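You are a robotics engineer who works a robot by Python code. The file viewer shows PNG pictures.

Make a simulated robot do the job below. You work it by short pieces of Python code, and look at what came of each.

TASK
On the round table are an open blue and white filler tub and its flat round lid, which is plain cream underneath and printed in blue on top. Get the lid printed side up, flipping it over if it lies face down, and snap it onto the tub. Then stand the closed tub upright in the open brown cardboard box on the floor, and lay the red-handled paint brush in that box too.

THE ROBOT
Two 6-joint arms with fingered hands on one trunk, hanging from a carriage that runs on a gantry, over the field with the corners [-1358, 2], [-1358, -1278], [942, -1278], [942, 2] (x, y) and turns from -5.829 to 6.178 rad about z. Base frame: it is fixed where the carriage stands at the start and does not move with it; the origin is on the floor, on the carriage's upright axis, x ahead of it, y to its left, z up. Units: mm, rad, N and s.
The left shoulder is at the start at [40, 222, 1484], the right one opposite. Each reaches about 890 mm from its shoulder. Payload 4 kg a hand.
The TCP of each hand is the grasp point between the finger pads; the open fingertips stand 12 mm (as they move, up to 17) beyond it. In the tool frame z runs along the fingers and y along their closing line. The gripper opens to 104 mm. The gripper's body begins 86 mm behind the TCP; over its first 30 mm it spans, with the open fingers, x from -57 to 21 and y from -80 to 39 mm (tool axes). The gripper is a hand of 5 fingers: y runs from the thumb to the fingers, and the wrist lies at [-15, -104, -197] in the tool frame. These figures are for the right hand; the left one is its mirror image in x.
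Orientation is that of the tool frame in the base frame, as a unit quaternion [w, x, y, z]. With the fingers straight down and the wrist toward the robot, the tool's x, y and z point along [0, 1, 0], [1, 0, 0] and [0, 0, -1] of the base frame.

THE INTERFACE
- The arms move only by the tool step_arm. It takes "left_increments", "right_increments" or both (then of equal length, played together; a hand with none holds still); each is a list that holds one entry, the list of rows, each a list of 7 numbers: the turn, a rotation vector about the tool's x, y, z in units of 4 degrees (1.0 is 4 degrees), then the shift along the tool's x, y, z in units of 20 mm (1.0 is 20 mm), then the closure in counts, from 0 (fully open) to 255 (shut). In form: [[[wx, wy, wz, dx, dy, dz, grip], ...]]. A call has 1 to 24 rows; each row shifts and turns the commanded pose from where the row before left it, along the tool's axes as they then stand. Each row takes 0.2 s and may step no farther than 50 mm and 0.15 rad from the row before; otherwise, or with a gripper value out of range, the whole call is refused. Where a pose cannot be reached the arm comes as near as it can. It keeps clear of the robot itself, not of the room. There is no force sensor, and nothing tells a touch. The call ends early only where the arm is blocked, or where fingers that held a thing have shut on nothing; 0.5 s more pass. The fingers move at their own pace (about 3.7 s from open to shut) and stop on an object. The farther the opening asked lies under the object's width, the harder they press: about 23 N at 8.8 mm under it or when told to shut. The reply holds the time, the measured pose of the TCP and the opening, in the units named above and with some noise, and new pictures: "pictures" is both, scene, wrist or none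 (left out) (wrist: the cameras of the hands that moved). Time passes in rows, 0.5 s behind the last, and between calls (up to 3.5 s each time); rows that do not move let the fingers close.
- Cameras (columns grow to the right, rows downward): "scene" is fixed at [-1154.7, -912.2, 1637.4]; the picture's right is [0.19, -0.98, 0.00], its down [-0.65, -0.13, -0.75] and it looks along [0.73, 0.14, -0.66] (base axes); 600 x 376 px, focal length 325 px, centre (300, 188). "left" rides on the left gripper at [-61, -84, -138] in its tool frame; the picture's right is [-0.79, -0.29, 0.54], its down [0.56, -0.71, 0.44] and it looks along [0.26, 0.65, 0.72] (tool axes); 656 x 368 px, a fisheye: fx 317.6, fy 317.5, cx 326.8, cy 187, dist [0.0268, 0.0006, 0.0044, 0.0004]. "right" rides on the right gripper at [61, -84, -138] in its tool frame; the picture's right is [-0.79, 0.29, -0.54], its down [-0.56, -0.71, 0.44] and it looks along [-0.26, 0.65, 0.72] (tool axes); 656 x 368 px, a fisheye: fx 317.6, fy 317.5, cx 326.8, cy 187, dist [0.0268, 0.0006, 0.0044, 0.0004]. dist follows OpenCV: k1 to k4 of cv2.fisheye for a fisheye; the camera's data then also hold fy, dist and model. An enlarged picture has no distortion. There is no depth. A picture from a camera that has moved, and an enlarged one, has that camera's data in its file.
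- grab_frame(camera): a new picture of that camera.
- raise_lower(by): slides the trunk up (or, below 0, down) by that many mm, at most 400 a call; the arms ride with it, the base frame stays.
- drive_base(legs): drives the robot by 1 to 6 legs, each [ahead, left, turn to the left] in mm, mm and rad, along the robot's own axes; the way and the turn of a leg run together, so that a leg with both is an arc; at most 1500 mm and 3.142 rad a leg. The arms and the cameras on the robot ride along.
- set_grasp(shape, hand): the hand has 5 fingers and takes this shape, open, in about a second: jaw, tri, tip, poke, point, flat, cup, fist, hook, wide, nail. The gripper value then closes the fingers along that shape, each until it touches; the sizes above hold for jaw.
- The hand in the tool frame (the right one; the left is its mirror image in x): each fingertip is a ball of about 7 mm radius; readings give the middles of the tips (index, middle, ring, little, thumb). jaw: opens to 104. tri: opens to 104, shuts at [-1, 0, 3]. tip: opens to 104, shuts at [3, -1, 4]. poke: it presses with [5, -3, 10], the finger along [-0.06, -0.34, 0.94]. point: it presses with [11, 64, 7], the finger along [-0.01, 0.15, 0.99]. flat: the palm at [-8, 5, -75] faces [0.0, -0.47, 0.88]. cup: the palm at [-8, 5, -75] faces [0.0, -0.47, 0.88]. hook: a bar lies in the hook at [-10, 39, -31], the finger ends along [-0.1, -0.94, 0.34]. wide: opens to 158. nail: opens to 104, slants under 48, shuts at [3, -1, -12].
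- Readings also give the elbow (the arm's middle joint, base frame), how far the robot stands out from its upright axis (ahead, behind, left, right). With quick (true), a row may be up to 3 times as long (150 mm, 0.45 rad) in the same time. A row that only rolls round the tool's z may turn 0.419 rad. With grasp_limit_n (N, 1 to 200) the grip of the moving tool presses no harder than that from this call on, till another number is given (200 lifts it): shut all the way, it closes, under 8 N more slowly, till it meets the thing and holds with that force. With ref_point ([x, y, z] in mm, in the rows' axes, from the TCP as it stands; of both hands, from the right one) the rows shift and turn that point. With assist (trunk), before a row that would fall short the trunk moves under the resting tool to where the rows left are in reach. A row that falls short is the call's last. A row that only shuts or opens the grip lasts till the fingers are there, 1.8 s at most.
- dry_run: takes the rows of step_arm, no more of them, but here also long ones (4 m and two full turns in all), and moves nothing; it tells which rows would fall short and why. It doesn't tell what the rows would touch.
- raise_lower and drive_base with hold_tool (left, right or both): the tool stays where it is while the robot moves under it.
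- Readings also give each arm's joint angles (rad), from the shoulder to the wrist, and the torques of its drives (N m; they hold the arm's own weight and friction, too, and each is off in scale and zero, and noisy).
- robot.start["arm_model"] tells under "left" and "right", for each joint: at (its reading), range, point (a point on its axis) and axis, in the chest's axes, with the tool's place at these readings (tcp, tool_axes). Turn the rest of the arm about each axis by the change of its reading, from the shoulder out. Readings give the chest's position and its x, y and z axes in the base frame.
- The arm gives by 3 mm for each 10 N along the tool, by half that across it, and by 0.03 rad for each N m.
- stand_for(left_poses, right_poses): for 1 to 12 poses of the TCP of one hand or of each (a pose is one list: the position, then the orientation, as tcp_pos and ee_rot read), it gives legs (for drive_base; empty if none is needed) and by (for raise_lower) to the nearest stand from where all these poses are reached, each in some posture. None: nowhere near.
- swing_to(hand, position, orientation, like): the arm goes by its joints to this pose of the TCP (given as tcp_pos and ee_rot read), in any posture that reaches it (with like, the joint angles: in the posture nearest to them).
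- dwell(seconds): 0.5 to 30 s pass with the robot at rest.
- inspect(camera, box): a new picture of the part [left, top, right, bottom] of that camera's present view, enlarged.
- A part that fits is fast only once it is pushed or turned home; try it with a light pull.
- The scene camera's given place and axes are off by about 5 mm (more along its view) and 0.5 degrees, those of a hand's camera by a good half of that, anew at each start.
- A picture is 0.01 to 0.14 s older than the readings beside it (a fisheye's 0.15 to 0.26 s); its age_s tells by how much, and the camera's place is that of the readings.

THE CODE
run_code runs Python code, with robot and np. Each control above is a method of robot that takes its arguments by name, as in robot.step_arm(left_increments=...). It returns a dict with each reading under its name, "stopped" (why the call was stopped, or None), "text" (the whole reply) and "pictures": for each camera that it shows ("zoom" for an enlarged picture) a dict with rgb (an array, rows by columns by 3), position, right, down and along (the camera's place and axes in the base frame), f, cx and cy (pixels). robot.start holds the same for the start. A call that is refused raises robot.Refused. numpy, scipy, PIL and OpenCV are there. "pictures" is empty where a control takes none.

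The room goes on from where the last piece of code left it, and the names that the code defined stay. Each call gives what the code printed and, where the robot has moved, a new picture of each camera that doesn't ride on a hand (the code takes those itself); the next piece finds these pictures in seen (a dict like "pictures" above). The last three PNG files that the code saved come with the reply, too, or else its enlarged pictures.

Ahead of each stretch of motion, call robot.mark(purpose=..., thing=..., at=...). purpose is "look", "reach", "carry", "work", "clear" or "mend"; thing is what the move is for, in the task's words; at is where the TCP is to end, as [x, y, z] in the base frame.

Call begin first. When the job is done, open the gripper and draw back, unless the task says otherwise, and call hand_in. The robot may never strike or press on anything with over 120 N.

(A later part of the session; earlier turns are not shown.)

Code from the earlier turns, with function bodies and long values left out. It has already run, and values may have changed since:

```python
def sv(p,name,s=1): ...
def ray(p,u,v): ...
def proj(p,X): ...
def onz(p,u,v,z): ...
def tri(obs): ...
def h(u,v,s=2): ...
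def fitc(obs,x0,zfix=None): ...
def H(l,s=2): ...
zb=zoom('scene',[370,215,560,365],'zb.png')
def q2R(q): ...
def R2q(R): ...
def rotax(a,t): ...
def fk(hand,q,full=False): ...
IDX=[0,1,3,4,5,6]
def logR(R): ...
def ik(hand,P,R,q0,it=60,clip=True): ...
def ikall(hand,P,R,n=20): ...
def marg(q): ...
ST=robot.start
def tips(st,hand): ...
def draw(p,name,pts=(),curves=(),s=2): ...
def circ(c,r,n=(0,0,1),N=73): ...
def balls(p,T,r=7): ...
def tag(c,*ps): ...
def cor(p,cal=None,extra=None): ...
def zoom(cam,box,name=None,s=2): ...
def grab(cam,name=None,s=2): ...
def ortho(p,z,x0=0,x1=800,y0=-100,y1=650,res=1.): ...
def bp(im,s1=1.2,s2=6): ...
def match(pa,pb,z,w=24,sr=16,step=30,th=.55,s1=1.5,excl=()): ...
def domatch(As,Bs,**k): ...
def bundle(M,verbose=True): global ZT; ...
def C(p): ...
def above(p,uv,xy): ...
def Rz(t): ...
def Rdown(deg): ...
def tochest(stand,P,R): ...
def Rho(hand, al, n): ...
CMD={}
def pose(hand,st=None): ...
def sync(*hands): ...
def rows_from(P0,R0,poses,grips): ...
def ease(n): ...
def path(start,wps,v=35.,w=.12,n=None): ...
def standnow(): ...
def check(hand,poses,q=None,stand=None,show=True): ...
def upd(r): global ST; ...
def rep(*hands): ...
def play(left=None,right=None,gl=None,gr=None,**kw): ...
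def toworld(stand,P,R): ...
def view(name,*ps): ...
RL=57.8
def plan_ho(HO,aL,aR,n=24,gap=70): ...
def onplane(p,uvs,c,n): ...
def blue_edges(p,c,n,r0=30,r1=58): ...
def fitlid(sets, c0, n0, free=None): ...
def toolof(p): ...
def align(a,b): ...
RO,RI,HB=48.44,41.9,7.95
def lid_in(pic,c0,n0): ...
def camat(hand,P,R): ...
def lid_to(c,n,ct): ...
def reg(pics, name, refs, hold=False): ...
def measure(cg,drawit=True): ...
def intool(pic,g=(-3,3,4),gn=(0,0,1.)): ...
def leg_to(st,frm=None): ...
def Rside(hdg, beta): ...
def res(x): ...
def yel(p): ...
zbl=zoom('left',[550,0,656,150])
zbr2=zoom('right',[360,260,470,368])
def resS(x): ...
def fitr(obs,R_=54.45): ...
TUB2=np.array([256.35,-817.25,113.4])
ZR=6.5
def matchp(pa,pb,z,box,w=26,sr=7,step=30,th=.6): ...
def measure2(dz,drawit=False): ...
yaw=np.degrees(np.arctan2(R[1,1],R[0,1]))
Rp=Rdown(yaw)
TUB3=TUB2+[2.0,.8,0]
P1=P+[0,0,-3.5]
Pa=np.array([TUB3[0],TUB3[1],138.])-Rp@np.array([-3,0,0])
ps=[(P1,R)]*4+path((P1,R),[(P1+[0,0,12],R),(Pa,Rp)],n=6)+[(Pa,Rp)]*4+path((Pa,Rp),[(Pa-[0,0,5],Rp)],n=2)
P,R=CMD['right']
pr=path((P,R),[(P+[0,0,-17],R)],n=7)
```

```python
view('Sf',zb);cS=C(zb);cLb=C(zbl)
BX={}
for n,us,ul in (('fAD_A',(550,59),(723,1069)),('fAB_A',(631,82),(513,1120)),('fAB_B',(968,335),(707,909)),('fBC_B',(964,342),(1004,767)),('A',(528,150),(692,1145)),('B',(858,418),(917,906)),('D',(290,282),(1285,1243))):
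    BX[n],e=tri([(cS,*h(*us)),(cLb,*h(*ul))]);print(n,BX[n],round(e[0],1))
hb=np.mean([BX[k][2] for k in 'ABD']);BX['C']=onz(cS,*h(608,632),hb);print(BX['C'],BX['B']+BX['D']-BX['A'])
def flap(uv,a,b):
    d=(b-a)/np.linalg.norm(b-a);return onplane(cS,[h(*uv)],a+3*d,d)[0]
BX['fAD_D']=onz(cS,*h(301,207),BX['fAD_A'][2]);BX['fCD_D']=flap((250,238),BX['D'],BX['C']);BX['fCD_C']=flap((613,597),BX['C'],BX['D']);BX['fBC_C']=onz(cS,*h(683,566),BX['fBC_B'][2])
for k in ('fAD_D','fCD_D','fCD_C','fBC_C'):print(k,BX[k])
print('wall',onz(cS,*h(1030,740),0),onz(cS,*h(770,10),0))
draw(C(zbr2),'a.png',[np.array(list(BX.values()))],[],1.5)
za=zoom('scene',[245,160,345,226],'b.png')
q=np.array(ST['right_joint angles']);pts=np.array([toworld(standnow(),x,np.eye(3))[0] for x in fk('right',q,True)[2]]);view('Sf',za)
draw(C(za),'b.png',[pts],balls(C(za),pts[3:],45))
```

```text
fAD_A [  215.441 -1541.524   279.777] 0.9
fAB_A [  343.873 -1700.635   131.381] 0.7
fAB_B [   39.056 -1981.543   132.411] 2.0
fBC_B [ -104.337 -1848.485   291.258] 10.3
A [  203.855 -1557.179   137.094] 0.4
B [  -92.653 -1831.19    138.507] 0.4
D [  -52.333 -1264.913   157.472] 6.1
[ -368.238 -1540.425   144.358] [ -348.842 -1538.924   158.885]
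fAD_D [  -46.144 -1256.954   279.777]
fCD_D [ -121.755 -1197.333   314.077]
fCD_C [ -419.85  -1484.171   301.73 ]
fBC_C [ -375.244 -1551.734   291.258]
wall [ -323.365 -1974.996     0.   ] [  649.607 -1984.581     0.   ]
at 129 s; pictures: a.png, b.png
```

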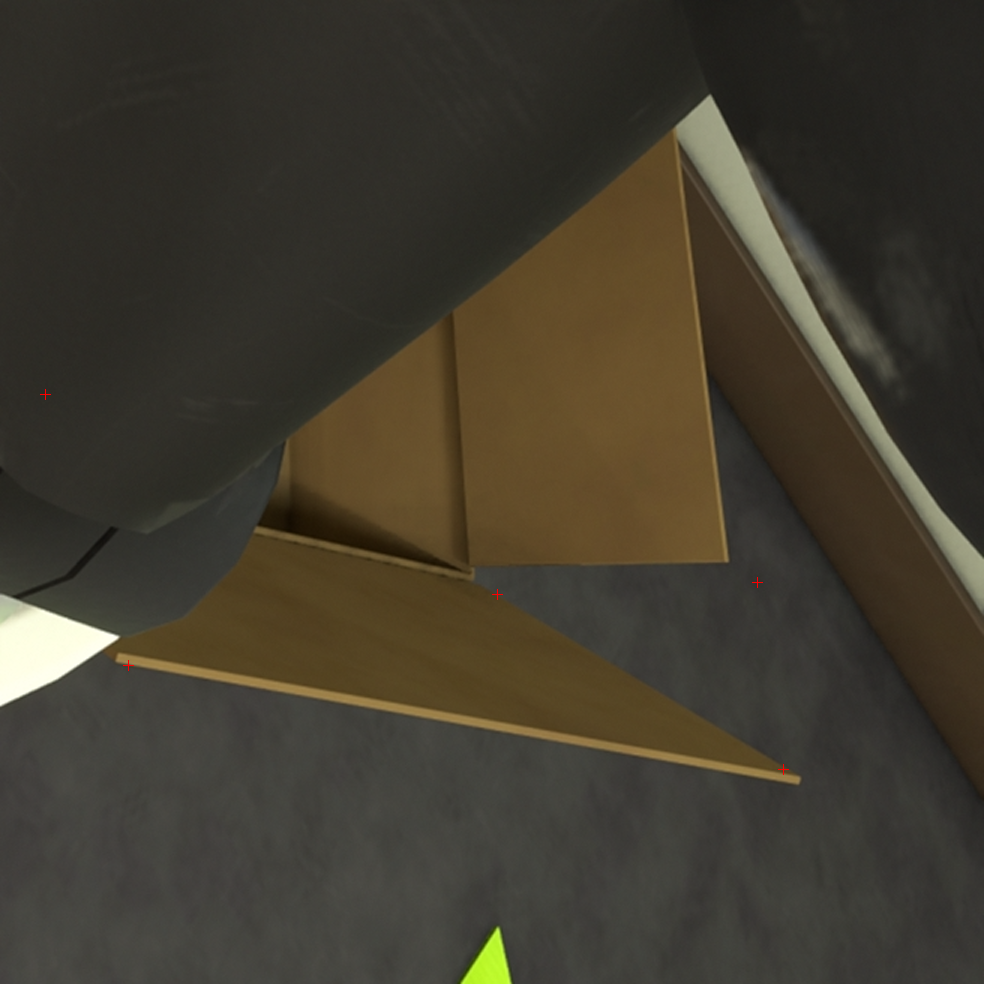

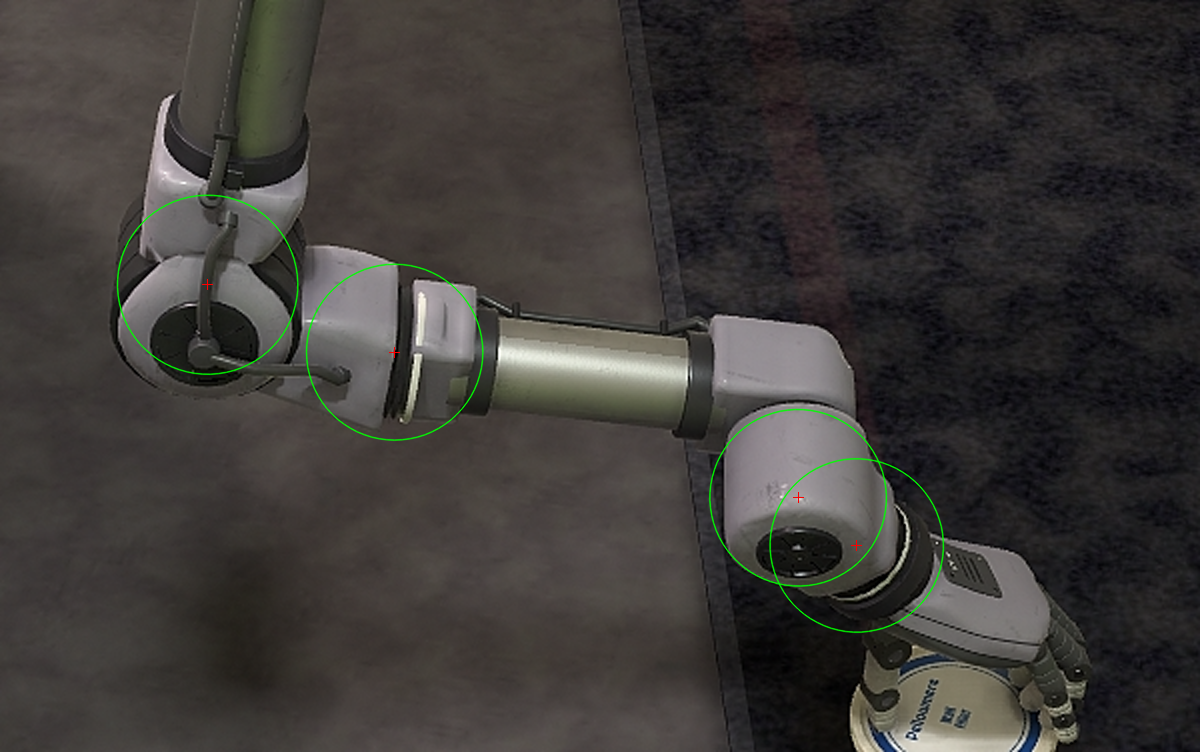

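```python
A_,B_,C_,D_=[np.array(v,float) for v in ((203,-1556,140),(-92,-1830,140),(-355,-1545,140),(-55,-1268,140))]
def quad(a,b,c,d,n=30,m=12): return np.array([(a+(b-a)*s)*(1-t)+(d+(c-d)*s)*t for s in np.linspace(0,1,n) for t in np.linspace(0,1,m)])
dn=np.array([0,0,140.])
BOXP=np.vstack([quad(a,b,b-dn,a-dn) for a,b in ((A_,B_),(B_,C_),(C_,D_),(D_,A_))]+[quad(A_,D_,BX['fAD_D'],BX['fAD_A']),quad(D_,C_,BX['fCD_C'],BX['fCD_D']),quad(C_,B_,BX['fBC_B'],np.array([-362,-1556,285.])),quad(A_,B_,BX['fAB_B'],BX['fAB_A'])])
from scipy.spatial import cKDTree
KB=cKDTree(BOXP)
def chain(*p): 
    p=np.array(p,float);return np.vstack([np.linspace(a,b,4) for a,b in zip(p,p[1:])])
HAND=np.vstack([chain((13.7,74.3,-7.2,8),(12,68,-22,8),(11,55,-43,9),(10,28,-82,12)),chain((-10,75,-6.5,8),(-10,71,-23,8),(-10,60,-46,9),(-10,30,-82,12)),chain((-33,75,-9.5,8),(-32,69,-25,8),(-31,56,-46,9),(-29,27,-84,12)),chain((-57,67,-27,8),(-55,60,-40,8),(-52,48,-57,8),(-47,22,-88,12)),chain((0,-75,-6,9),(0,-67,-25,10),(2,-48,-53,13),(0,-35,-88,20)),chain((5,8,-90,16),(-5,-45,-120,22)),chain((-42,8,-92,16),(-32,-45,-120,22)),[[61,-84,-138,25]]])
def spheres(hand,q,stand):
    P,R,pts,axs=fk(hand,q,True);H_=HAND*[1 if hand=='right' else -1,1,1,1]
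    fe=pts[4]+axs[4]*((pts[5]-pts[4])@axs[4])
    S=np.vstack([np.c_[P+H_[:,:3]@R.T,H_[:,3]],[[*pts[5],50],[*fe,50],[*pts[6],36],[*pts[4],54],[*pts[3],64]],chain((*pts[4],38),(*fe,38)),chain((*pts[3],48),(*pts[1],60))])
    S[:,:3]=S[:,:3]@Rz(stand[3]).T+stand[:3];return S
def clear_box(S): return (KB.query(S[:,:3])[0]-S[:,3]).min()
def clear_tub(S,T):
    r=np.hypot(S[:,0]-T[0],S[:,1]-T[1]);z=S[:,2]
    dl=np.hypot(np.maximum(r-58,0),np.maximum(np.maximum(z-116,107-z),0));db=np.hypot(np.maximum(r-(47+7.5*np.clip((z-6)/107,0,1)),0),np.maximum(z-113,0))
    return (np.minimum(dl,db)-S[:,3]).min()
BETA=17;HG=67
best=[]
for cx_,cy_,hr in [(a,b,c) for a in (200,250,300,346) for b in (-255,-320) for c in (10,25,40)]:
    for zc in (758,):
        q,e=ik('right',np.array([cx_,cy_,HG+4.-zc]),Rside(hr,BETA),[-.3,0,0,.85,.3,.75,1.1])
        if e or q[1]<-.15:continue
        S0_=spheres('right',q,[0,0,zc,0]);S0_[:,:2]-=[cx_,cy_];S0_=np.vstack([S0_,[0,0,100,58]])
        bb=(-99,)
        for hd in np.radians(np.arange(-135,-20,7.5)):
            Sr=S0_.copy();Sr[:,:3]=Sr[:,:3]@Rz(hd).T;off=Rz(hd)@[cx_,cy_,0]
            for tx in range(-200,101,20):
                for ty in range(-1720,-1519,20):
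                    if ty-off[1]<-1262:continue
                    if abs(tx+75)+abs(ty+1550)>200:continue
                    c=clear_box(Sr+[tx,ty,0,0])
                    if c>bb[0]:bb=(round(c),cx_,cy_,hr,round(np.degrees(hd)),tx,ty,np.round(q[IDX],2),round((S0_[:,2]-S0_[:,3]).min()))
        best.append(bb)
for b in sorted(best,key=lambda b:-b[0]):print(b)
```

```text
(45, 300, -320, 10, -60, -60, -1660, array([-0.22, -0.04,  0.76,  0.63,  0.9 ,  1.04]), 16)
(45, 346, -255, 10, -68, -60, -1660, array([-0.11, -0.14,  0.67,  0.64,  0.92,  0.94]), 16)
(45, 346, -320, 10, -60, -60, -1660, array([-0.12, -0.03,  0.69,  0.65,  0.87,  1.02]), 16)
(42, 346, -255, 25, -75, -60, -1660, array([-0.13, -0.07,  0.61,  0.3 ,  0.88,  1.18]), 16)
(37, 300, -255, 10, -60, -40, -1640, array([-0.22, -0.14,  0.74,  0.6 ,  0.95,  0.97]), 16)
(34, 300, -320, 25, -68, -60, -1660, array([-0.19,  0.04,  0.59,  0.28,  0.94,  1.32]), 16)
(34, 346, -320, 25, -68, -60, -1660, array([-0.08,  0.04,  0.51,  0.28,  0.91,  1.31]), 16)
(33, 250, -320, 10, -45, 0, -1620, array([-0.31, -0.04,  0.78,  0.6 ,  0.95,  1.09]), 16)
(32, 200, -320, 10, -45, 0, -1620, array([-0.38, -0.04,  0.74,  0.56,  1.04,  1.16]), 16)
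(32, 300, -255, 25, -60, -20, -1640, array([-0.23, -0.07,  0.68,  0.28,  0.92,  1.2 ]), 16)
(32, 346, -255, 40, -75, -20, -1640, array([-0.05,  0.02,  0.4 , -0.04,  0.99,  1.42]), 16)
(31, 250, -320, 25, -30, -40, -1660, array([-0.28,  0.04,  0.61,  0.27,  1.  ,  1.34]), 16)
(30, 250, -255, 25, -30, 20, -1600, array([-0.31, -0.07,  0.69,  0.26,  0.99,  1.23]), 16)
(29, 200, -255, 25, -30, 40, -1580, array([-0.37, -0.07,  0.65,  0.24,  1.08,  1.26]), 16)
(29, 200, -320, 25, -22, 0, -1620, array([-0.34,  0.04,  0.56,  0.26,  1.11,  1.37]), 16)
(29, 300, -255, 40, -45, -20, -1640, array([-0.17,  0.02,  0.51, -0.04,  1.  ,  1.42]), 16)
(28, 250, -255, 10, -38, 20, -1600, array([-0.31, -0.15,  0.76,  0.56,  1.  ,  1.02]), 16)
(28, 250, -255, 40, -38, 20, -1600, array([-0.27,  0.02,  0.54, -0.03,  1.06,  1.42]), 16)
(27, 200, -255, 40, -38, 40, -1580, array([-0.32,  0.02,  0.49, -0.03,  1.16,  1.42]), 16)
(25, 200, -255, 10, -22, 60, -1560, array([-0.37, -0.15,  0.73,  0.52,  1.09,  1.09]), 16)
at 129 s; pictures: none, as the robot has not moved
```

```python
stn=standnow();TUB3=TUB2+[2.1,.3,0];HR=17
RS=Rside(np.degrees(stn[3])+HR,BETA);PG=np.array([TUB3[0],TUB3[1],ZR+HG])-RS@np.array([0,1.0,0])
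zh_=np.array([RS[0,2],RS[1,2],0]);zh_/=np.linalg.norm(zh_)
PPRE=PG-zh_*38+[0,0,8]
P,R=CMD['right'];Pup=P+[0,0,32]
qa,_=ik('right',*tochest(stn,Pup,R),ST['right_joint angles']);qb,e=ik('right',*tochest(stn,PPRE,RS),[-.3,0,0,.85,.3,.75,1.1]);qg,e2=ik('right',*tochest(stn,PG,RS),qb);print(qa,qb,qg,e,e2)
for t in np.linspace(0,1,11):
    q=qa+(qb-qa)*t;S=spheres('right',q,stn);print(round(t,1),toworld(stn,*fk('right',q))[0]-[*TUB3[:2],0],round(clear_tub(S,TUB3)),round((S[:,2]-S[:,3]).min()))
S=spheres('right',qg,stn);print('grasp open',clear_tub(S,TUB3),(S[:,2]-S[:,3]).min())
```

```text
[-0.364  0.023  0.     1.804  0.229 -0.821 -0.346] [-0.262 -0.098  0.     0.823  0.482  0.855  1.044] [-0.133 -0.112  0.     0.666  0.486  0.889  1.039] 0.0 0.0
0.0 [  2.558   1.892 148.001] 33 145
0.1 [ 14.449  -7.133 129.594] 7 121
0.2 [ 23.46  -14.275 113.817] -9 101
0.3 [ 29.214 -19.296 100.656] -10 85
0.4 [ 31.479 -21.879  90.074] -11 72
0.5 [ 30.202 -21.652  82.038] -12 64
0.6 [ 25.52  -18.226  76.544] -15 59
0.7 [ 17.766 -11.238  73.632] -15 47
0.8 [ 7.454 -0.392 73.392] -10 37
0.9 [-4.747 14.494 75.961] 2 30
1.0 [-18.046  33.457  81.5  ] 20 27
grasp open 1.7742167427121185 18.99655674733947
at 129 s; pictures: none, as the robot has not moved
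```

```python
def jp(t,a,b):
    q=qa+(qb-qa)*t;s=np.sin(np.pi*t);q=q.copy();q[0]-=a*s;q[3]+=b*s;return q
opts=[]
for a in np.arange(0,.31,.03):
    for b in np.arange(0,.41,.05):
        qs=[jp(t,a,b) for t in np.linspace(0,1,21)];Ss=[spheres('right',q,stn) for q in qs]
        c=min(clear_tub(S,TUB3) for S in Ss);f=min((S[:,2]-S[:,3]).min() for S in Ss)
        Ps=np.array([fk('right',q)[0] for q in qs]);L=np.linalg.norm(np.diff(Ps,axis=0),axis=1).sum()
        if c>17 and f>24:opts.append((round(L),a,b,c,f))
opts.sort();print(opts[:4]);_,a_,b_,*_=opts[0]
up=path((P,R),[(Pup,R)],n=4)
sw=[toworld(stn,*fk('right',jp(t,a_,b_))) for t in ease(20)]
print(np.array([p[0] for p in sw])[::2]-[*TUB3[:2],0]);print(max(np.linalg.norm(r[:3])*np.radians(4) for r in rows_from(Pup,R,sw,[0]*20)))
print(robot.dry_run(right_increments=[rows_from(P,R,up+sw,[30]*24)])['text'])
```

```text
[]
Traceback (most recent call last):
  File "code74", line 11, in <module>
    opts.sort();print(opts[:4]);_,a_,b_,*_=opts[0]
                                           ~~~~^^^
IndexError: list index out of range
at 129 s; pictures: none, as the robot has not moved
```

```python
Pup=P+[0,0,36];PPRE=PG-zh_*50+[0,0,12]
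qa,_=ik('right',*tochest(stn,Pup,R),ST['right_joint angles']);qb,e=ik('right',*tochest(stn,PPRE,RS),qb)
def jp(t,a,b,c):
    q=qa+(qb-qa)*t;s=np.sin(np.pi*t);q=q.copy();q[0]-=a*s;q[3]+=b*s;q[1]+=c*s;return q
opts=[]
for a in np.arange(0,.41,.04):
    for b in np.arange(0,.61,.075):
      for c_ in (0,.04,.08):
        qs=[jp(t,a,b,c_) for t in np.linspace(0,1,17)];Ss=[spheres('right',q,stn) for q in qs]
        c=min(clear_tub(S,TUB3) for S in Ss);f=min((S[:,2]-S[:,3]).min() for S in Ss)
        Ps=np.array([fk('right',q)[0] for q in qs]);L=np.linalg.norm(np.diff(Ps,axis=0),axis=1).sum()
        if c>17 and f>24:opts.append((round(L),a,b,c_,c,f))
opts.sort();print(opts[:4]);_,a_,b_,c_,*_=opts[0]
up=path((P,R),[(Pup,R)],n=4)
sw=[toworld(stn,*fk('right',jp(t,a_,b_,c_))) for t in ease(20)]
print(np.array([p[0] for p in sw])[::2]-[*TUB3[:2],0]);print(max(np.linalg.norm(r[:3])*np.radians(4) for r in rows_from(Pup,R,sw,[0]*20)))
print(robot.dry_run(right_increments=[rows_from(P,R,up+sw,[30]*24)])['text'])
```

```text
[(105, np.float64(0.24), np.float64(0.3), 0.08, np.float64(22.536922079948692), np.float64(30.886314053816136)), (122, np.float64(0.28), np.float64(0.3), 0.08, np.float64(20.514298771208775), np.float64(30.886314053816136)), (129, np.float64(0.28), np.float64(0.375), 0.04, np.float64(18.129545988174822), np.float64(30.886314053816136)), (131, np.float64(0.28), np.float64(0.375), 0.08, np.float64(24.659732724674214), np.float64(30.886314053816136))]
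[[  2.147   3.647 151.176]
 [  0.392   9.281 149.772]
 [ -2.885  16.761 149.808]
 [ -7.859  24.064 150.24 ]
 [-14.739  29.219 147.355]
 [-22.848  31.803 137.82 ]
 [-29.503  33.19  122.377]
 [-31.738  35.182 105.914]
 [-29.479  38.505  93.548]
 [-25.579  42.334  87.006]]
0.1311233349641424
every row is in reach
right fingertips at the last pose, as now bent (base frame): [[203.0, -798.0, 92.0], [200.0, -792.0, 74.0], [193.0, -786.0, 56.0], [184.0, -769.0, 38.0], [275.0, -752.0, 83.0]]
at 129 s; pictures: scene
```

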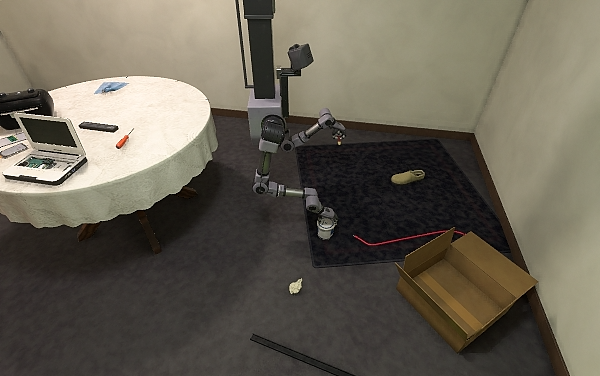

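```python
robot.mark(purpose='reach',thing='closed filler tub',at=PG.tolist())
play(right=up+sw,gr=[143,143,128,112,96,80,64,48,32]+[24]*15);rep('right')
R20=grab('right','a.png');z=view('Sf',zoom('scene',[270,195,360,255]))[0];draw(C(z),'b.png',[tips(ST,'right')],[circ(TUB3-[0,0,6.2],RL)])
zq7=zoom('left',[250,110,520,368],'c.png',1)
```

```text
right [ 234.6 -773.3   84.4] dP [ 0.169 -0.215 -1.102] dR [ 0.001  0.    -0.001] open 140.8 
  tips [[13.2, 78.0, -10.3], [-10.3, 79.0, -9.3], [-33.1, 78.1, -13.1], [-58.5, 72.0, -32.3], [0.1, -79.1, -10.4]] 
  q [-0.305, -0.089, 0.0, 0.874, 0.48, 0.841, 1.049] tq [0.29, -2.32, -0.52, 4.75, -0.71, 1.03, -0.38]
at 134 s; pictures: scene, a.png, b.png, c.png
```

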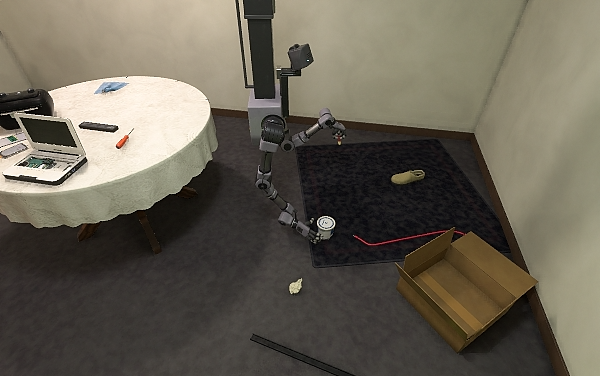

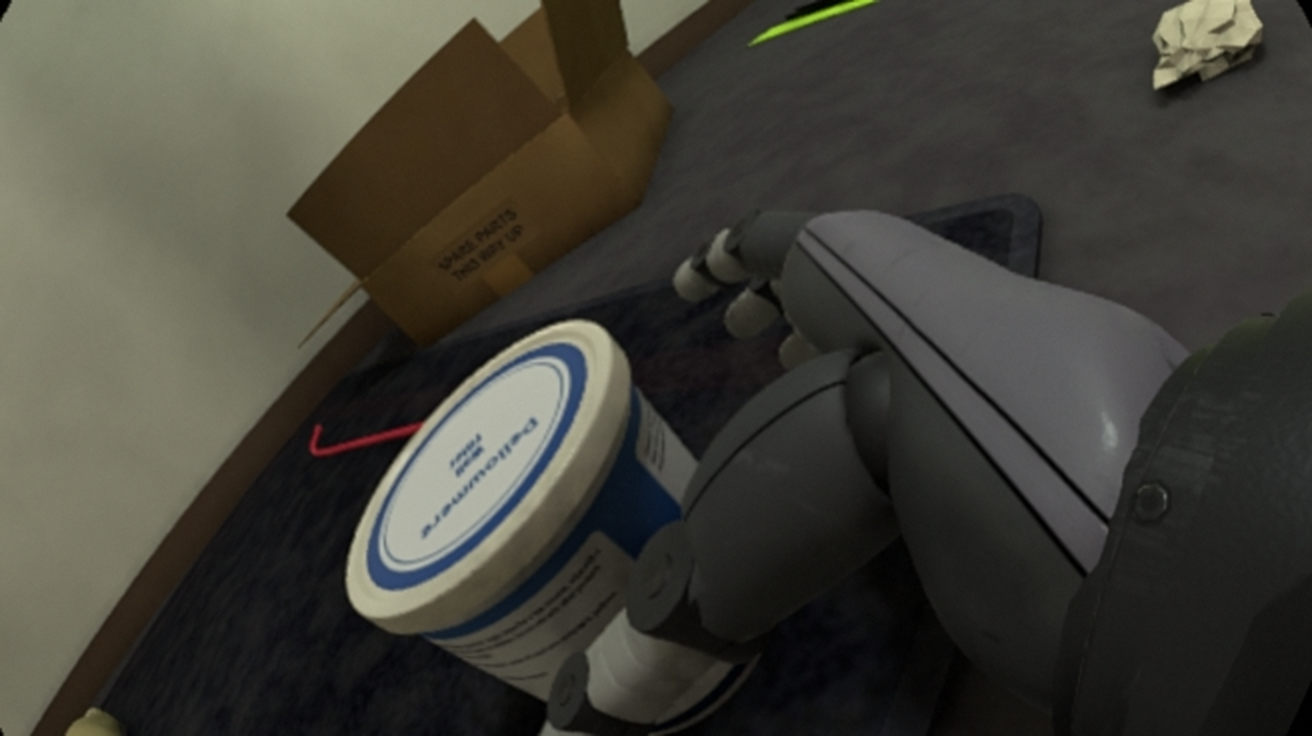

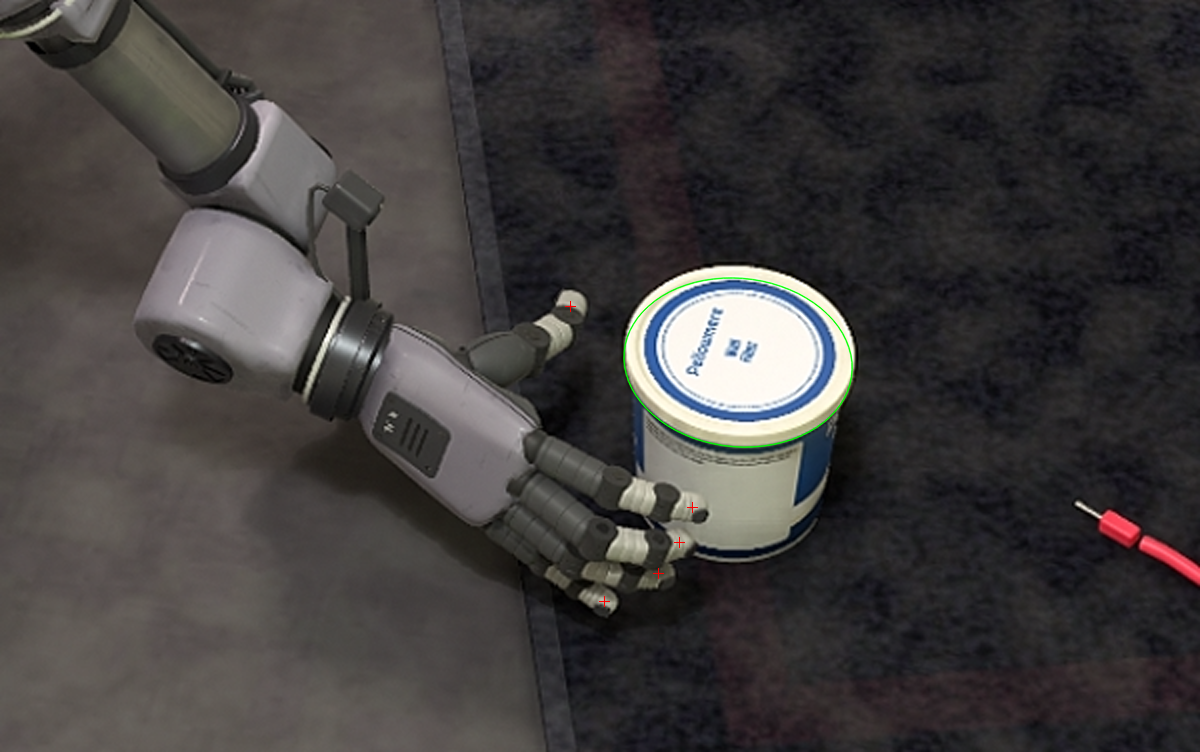

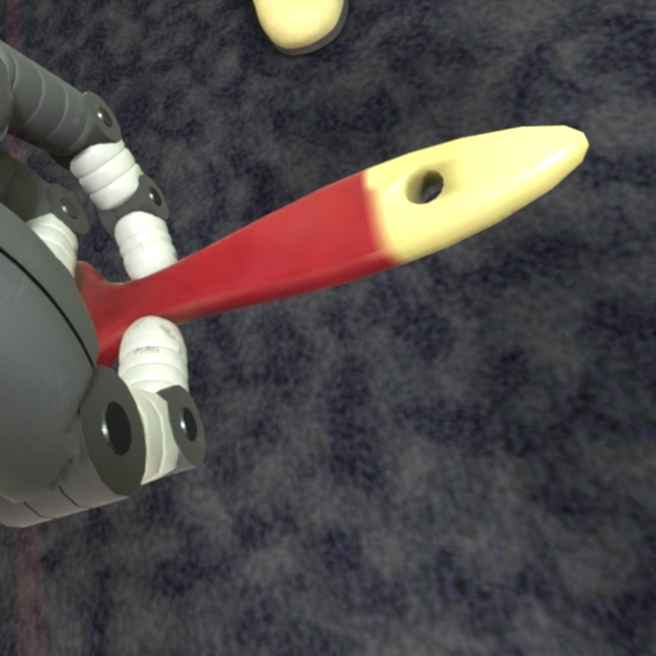

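```python
PG2=PG-2*zh_
ps=path(CMD['right'],[(PG2-zh_*22+[0,0,1],RS),(PG2,RS)],n=7);check('right',ps)
play(right=ps,gr=[24]*5+[30,40]);rep('right')
def lid_side(name=None):
    z=zoom('right',[150,60,420,330]);Pt,Rt=toolof(z)
    c,n,e,k=lid_in(z,Pt+Rt@GS[0],Rt@GS[1]);GS[:]=[Rt.T@(c-Pt),Rt.T@n]
    print('t',ST['time_s'],'lid',c,n,'tool',GS[0],GS[1],round(e,3),k)
    if name: draw(C(z),name,[],[circ(c+HB*n,RO,n)],1.5)
    return z
GS=[RS.T@(TUB3-[0,0,6.2]-PG2),RS.T@np.array([0,0,1.])];print(GS)
lid_side('a.png');zoom('scene',[295,208,355,248],'b.png');
```

```text
right rows 7 err 0 margin 0.29 max dq 0.05 end [-0.144 -0.108  0.     0.683  0.486  0.882  1.04 ]
right [ 258.7 -812.9   73.1] dP [ 0.378  1.818 -0.4  ] dR [ 0.003 -0.    -0.   ] open 137.0 
  tips [[13.6, 74.4, -7.2], [-10.5, 76.5, -7.9], [-32.6, 73.8, -8.4], [-58.8, 67.7, -28.7], [0.4, -74.7, -6.7]] 
  q [-0.141, -0.106, 0.0, 0.674, 0.482, 0.885, 1.044] tq [3.0, -2.48, -1.14, 4.37, -0.77, 0.92, -0.34]
[array([32.812,  1.   , -7.94 ]), array([ 0.956,  0.   , -0.292])]
t 135.7 lid [ 257.671 -816.541  107.232] [-0.     0.003  1.   ] tool [32.699  1.544 -8.397] [ 0.956 -0.002 -0.293] 0.098 156
at 136 s; pictures: scene, a.png, b.png
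```

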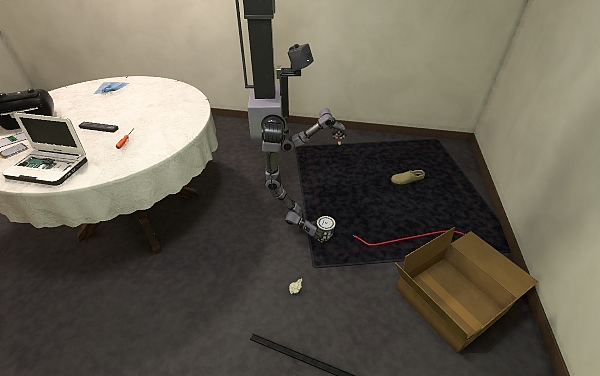

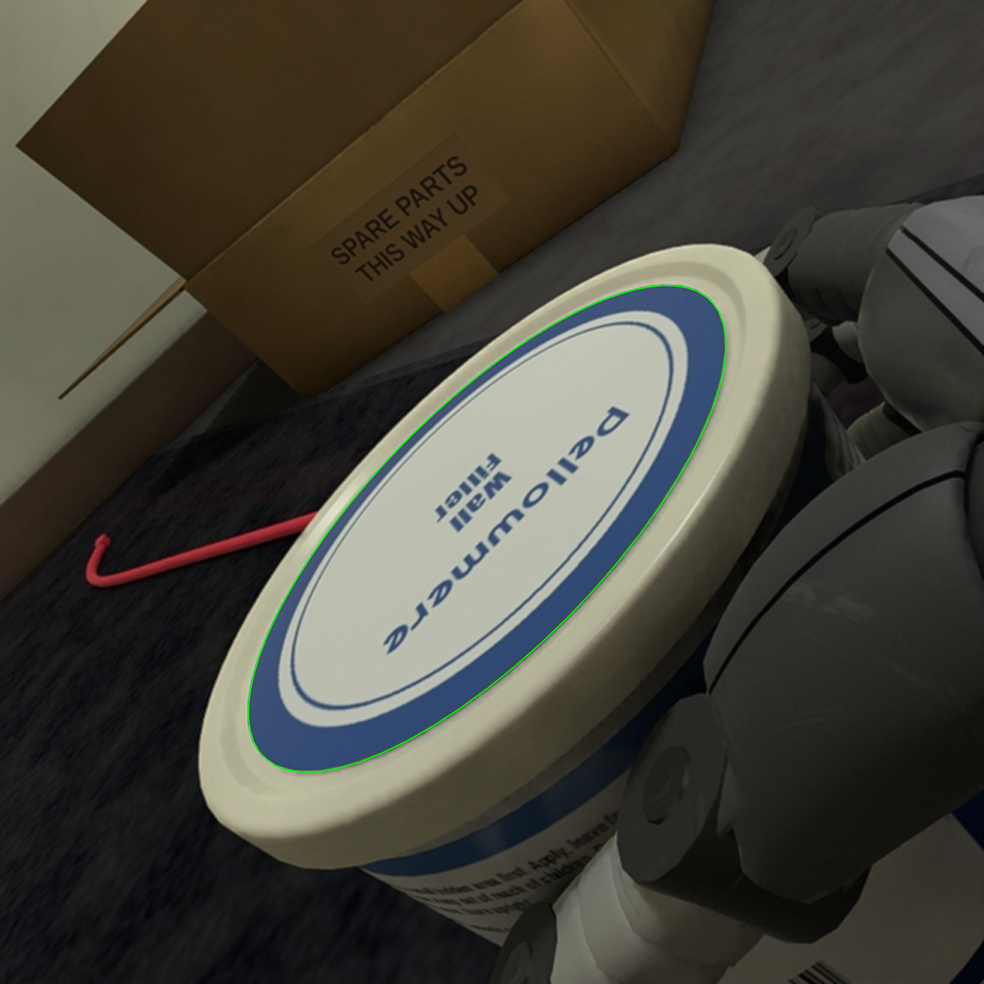

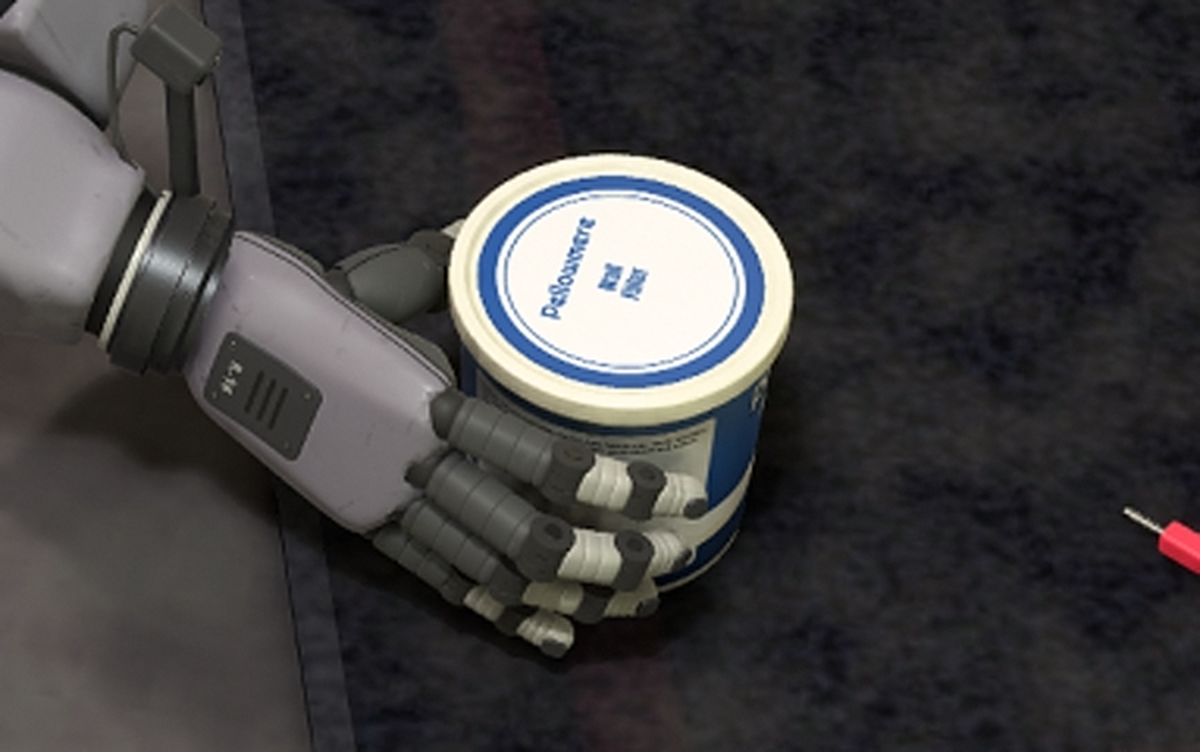

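```python
play(right=[CMD['right']]*8,gr=[54,68,80,90,100,110,118,118]);rep('right')
lid_side('a.png');zoom('scene',[295,208,355,248],'b.png');
```

```text
right [ 257.8 -812.    72.7] dP [-0.522  2.718 -0.8  ] dR [ 0.008 -0.001  0.   ] open 100.5 
  tips [[10.8, 60.6, 0.7], [-10.5, 59.6, 2.6], [-31.8, 56.2, -0.2], [-54.1, 52.5, -16.6], [-0.1, -55.0, 2.1]] 
  q [-0.148, -0.106, 0.0, 0.684, 0.475, 0.876, 1.047] tq [3.67, -2.38, -0.36, 3.72, -0.69, 0.51, -0.51]
t 139.0 lid [ 259.267 -817.497  107.311] [0.    0.002 1.   ] tool [33.479  2.532 -6.285] [ 0.956 -0.005 -0.295] 0.107 156
at 139 s; pictures: scene, a.png, b.png
```

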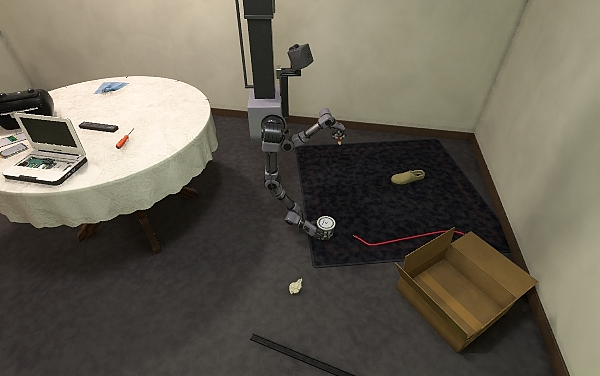

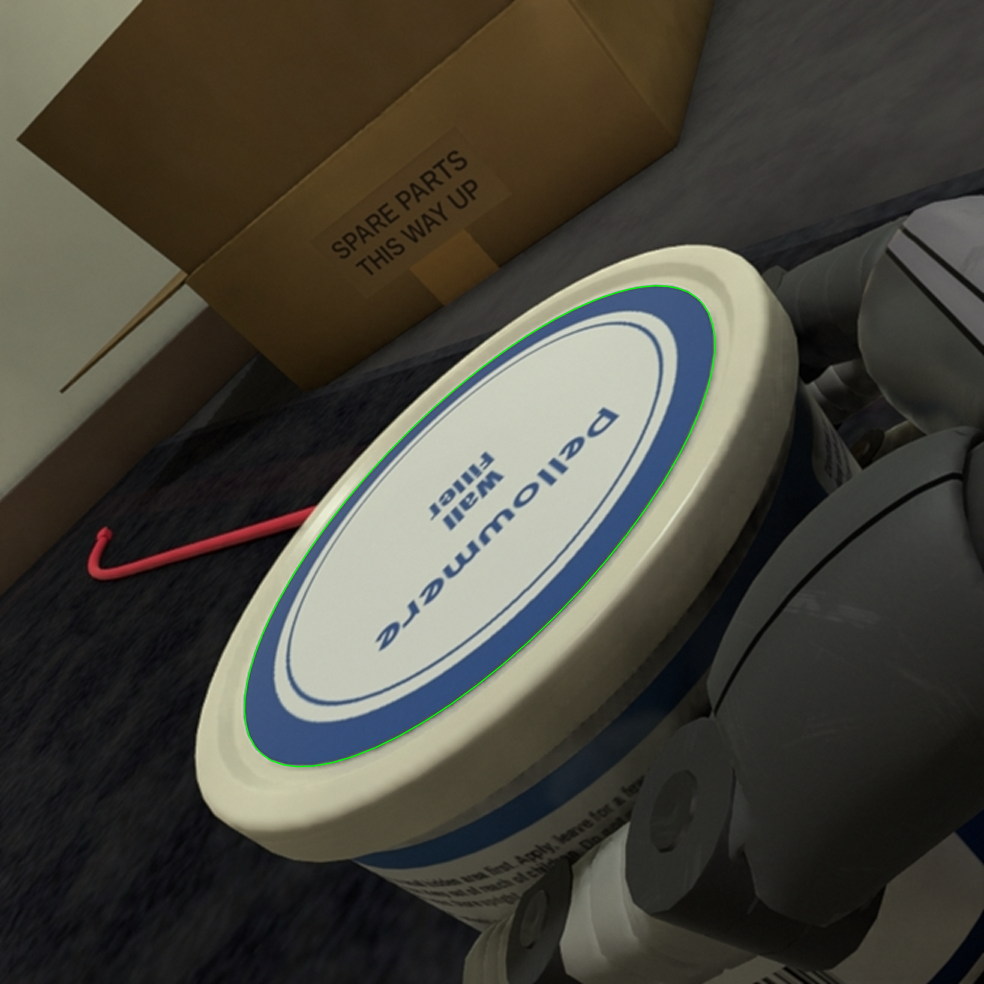

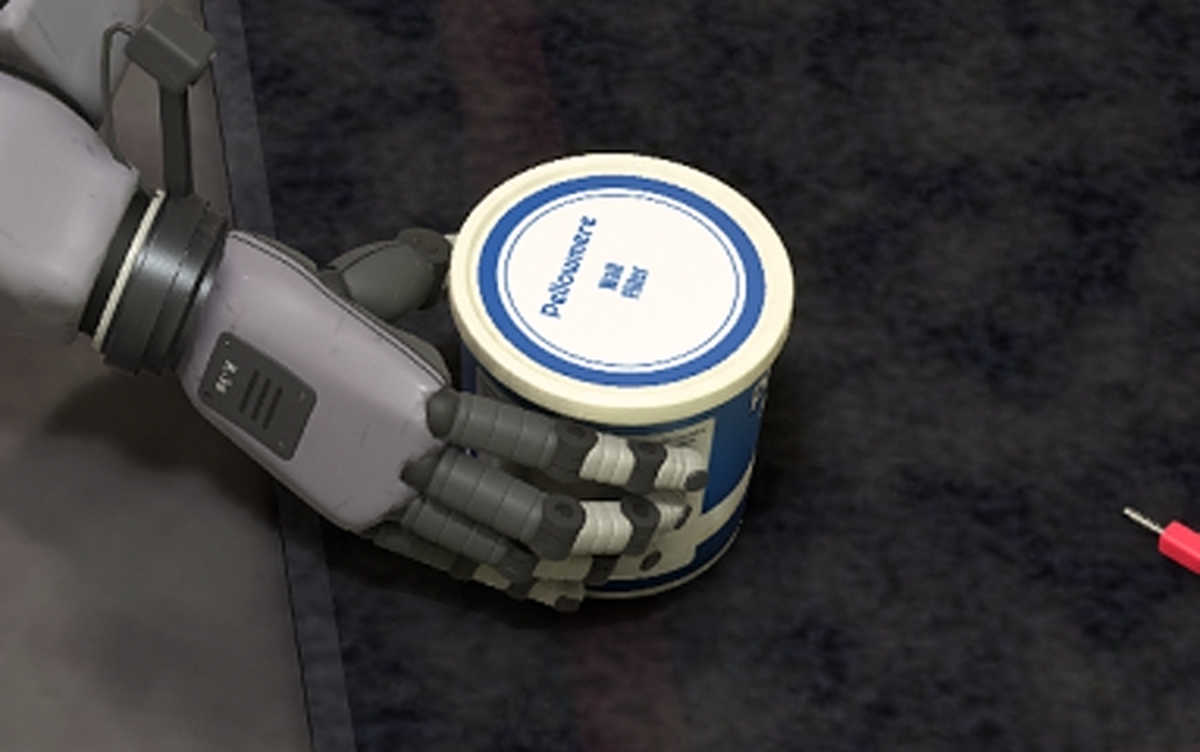

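```python
robot.mark(purpose='carry',thing='closed filler tub',at=[-60,-1655,72])
P,R=CMD['right'];ps=path((P,R),[(P+[0,0,20],R)],n=6)
play(right=ps+[ps[-1]]);rep('right');lid_side('a.png')
upd(robot.dwell(seconds=2));lid_side();zoom('scene',[295,205,355,245],'b.png');
```

```text
right [ 258.8 -814.7   91.8] dP [ 0.478  0.018 -1.7  ] dR [ 0.004 -0.004 -0.001] open 100.8 
  tips [[10.8, 60.6, 0.7], [-10.5, 59.6, 2.6], [-31.8, 56.2, -0.2], [-54.1, 52.5, -16.6], [-0.1, -55.0, 2.1]] 
  q [-0.246, -0.113, 0.0, 0.915, 0.527, 0.761, 0.958] tq [3.39, -3.03, -0.86, 7.56, -1.28, 2.41, -0.03]
t 140.6 lid [ 259.827 -818.856  124.352] [ 0.02  -0.009  1.   ] tool [32.753  2.416 -5.139] [ 0.961 -0.012 -0.275] 0.101 152
t 142.6 lid [ 260.002 -818.405  124.589] [ 0.012 -0.006  1.   ] tool [33.08   2.467 -5.213] [ 0.96  -0.007 -0.281] 0.111 152
at 143 s; pictures: scene, a.png, b.png
```

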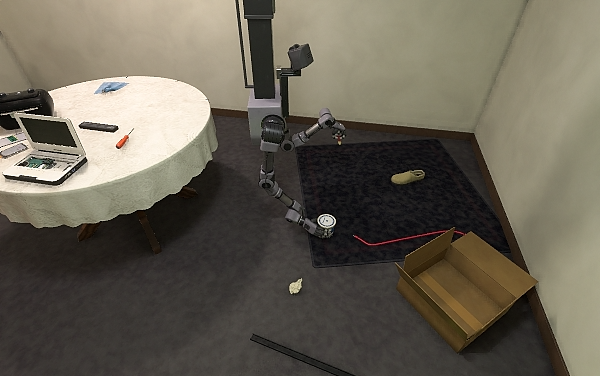

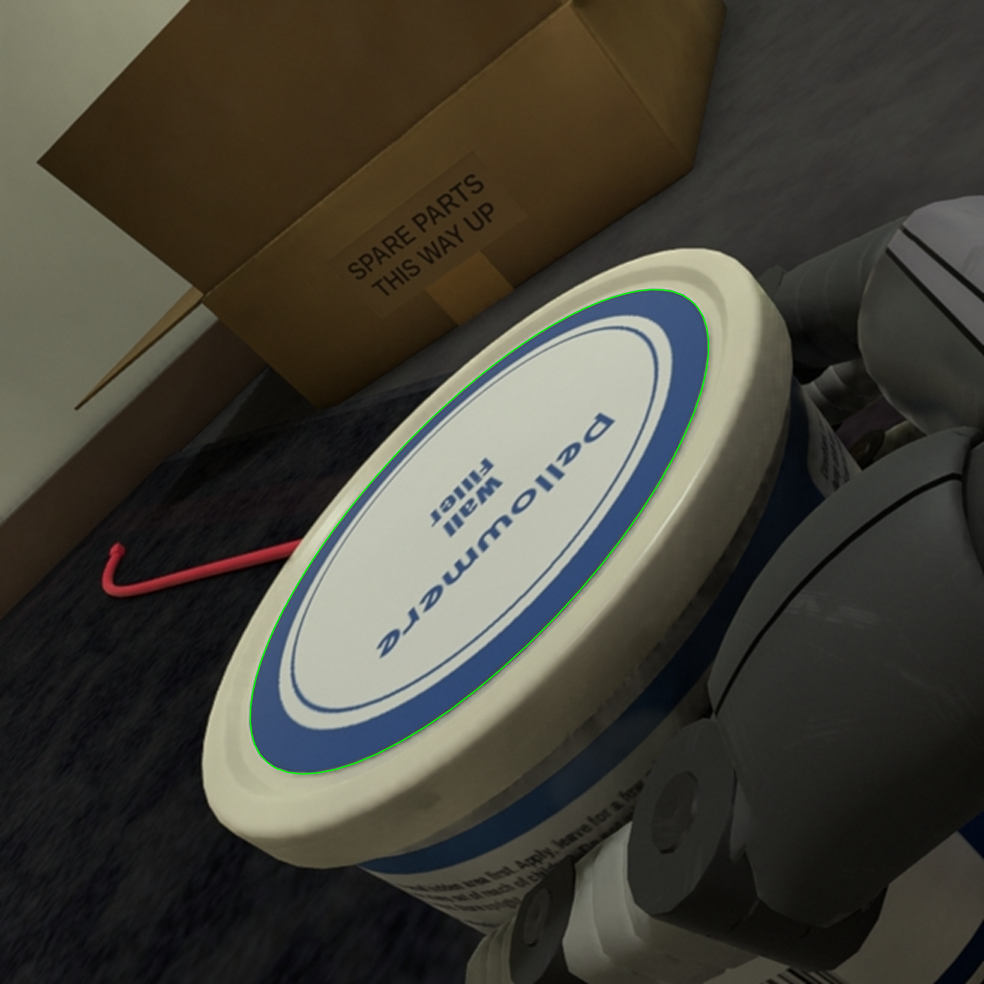

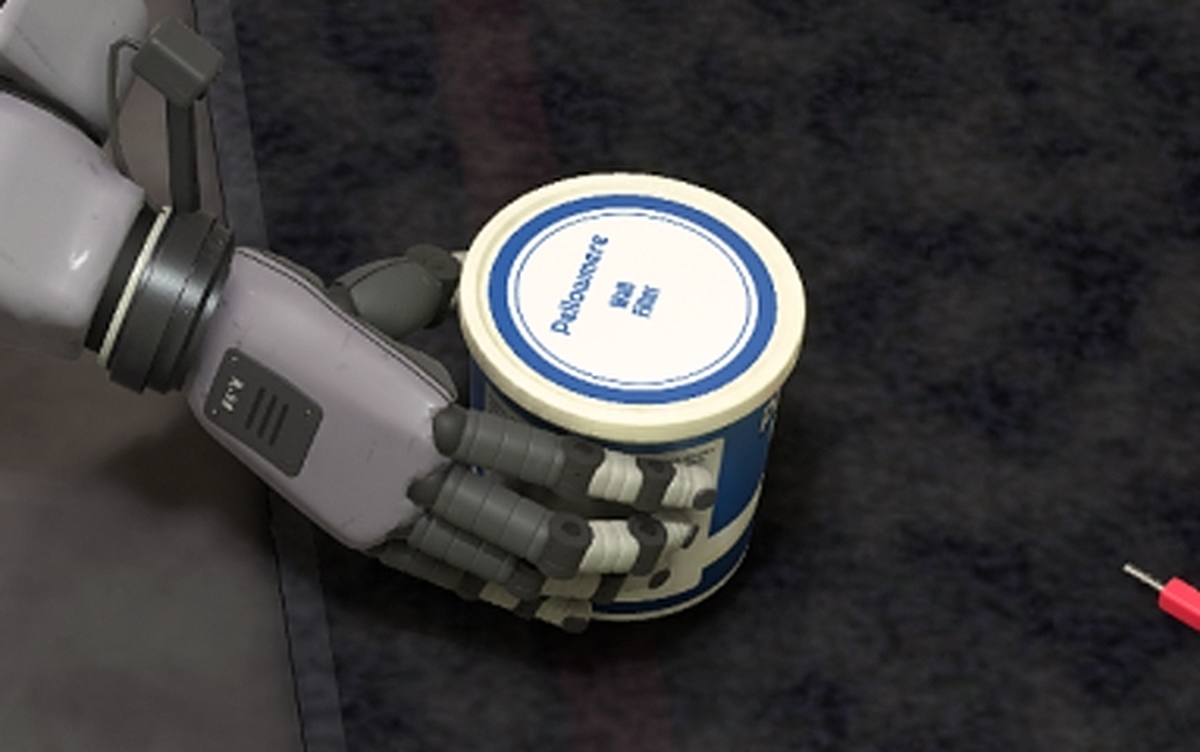

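```python
stn=standnow();Pc_,Rc_=tochest(stn,PG2,RS);qg,e=ik('right',Pc_,Rc_,ST['right_joint angles'])
S0_=spheres('right',qg,[0,0,stn[2]-3,0]);S0_[:,:2]-=Pc_[:2];S0_=np.vstack([S0_,[4,0,100,58]]);res_=[]
for hd in np.radians(np.arange(-90,-50,2.5)):
    Sr=S0_.copy();Sr[:,:3]=Sr[:,:3]@Rz(hd).T;off=Rz(hd)@Pc_
    for tx in range(-120,1,10):
        for ty in range(-1700,-1599,10):
            if ty-off[1]>-1258:res_.append((round(clear_box(Sr+[tx,ty,0,0]),1),round(np.degrees(hd),1),tx,ty,tx-off[0],ty-off[1]))
res_.sort(reverse=True);print(res_[:6])
_,hd5,tx,ty,bx,by=res_[0];st5=[bx,by,stn[2],np.radians(hd5)]
robot.mark(purpose='carry',thing='closed filler tub',at=[tx,ty,71])
upd(robot.raise_lower(by=325));sync();lid_side('a.png');rep('right')
for t in np.linspace(0,1,11):
    s=np.array(standnow())*(1-t)+np.array([bx,by,standnow()[2],st5[3]])*t
    print(round(clear_box(np.vstack([spheres('right',np.array(ST['right_joint angles']),s),[*toworld(s,fk('right',ST['right_joint angles'])[0]-[0,0,15],np.eye(3))[0],62]]))),end=' ')
```

```text
[(np.float64(46.2), np.float64(-70.0), -70, -1660, np.float64(52.116669075682225), np.float64(-1250.1944825728376)), (np.float64(44.7), np.float64(-72.5), -70, -1660, np.float64(69.87590667466802), np.float64(-1255.911180912137)), (np.float64(43.2), np.float64(-72.5), -80, -1660, np.float64(59.875906674668016), np.float64(-1255.911180912137)), (np.float64(41.6), np.float64(-67.5), -50, -1650, np.float64(54.12497545645324), np.float64(-1235.2578723277836)), (np.float64(41.5), np.float64(-65.0), -50, -1650, np.float64(35.93507402836616), np.float64(-1231.1107472951553)), (np.float64(41.3), np.float64(-67.5), -70, -1660, np.float64(34.12497545645324), np.float64(-1245.2578723277836))]
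t 147.1 lid [ 259.392 -819.521  450.563] [ 0.015 -0.011  1.   ] tool [32.962  2.317 -5.165] [ 0.961 -0.008 -0.277] 0.141 154
right [ 260.4 -813.7  416.2] dP [0. 0. 0.] dR [0. 0. 0.] open 101.7 
  tips [[10.8, 60.6, 0.7], [-10.5, 59.6, 2.6], [-31.3, 55.8, 0.8], [-54.1, 52.5, -16.6], [0.7, -55.6, 1.1]] 
  q [-0.25, -0.113, 0.0, 0.923, 0.529, 0.757, 0.955] tq [4.21, -2.85, -0.74, 7.68, -1.38, 2.35, -0.1]
472 388 308 230 159 100 66 69 115 151 113
at 147 s; pictures: scene, a.png
```

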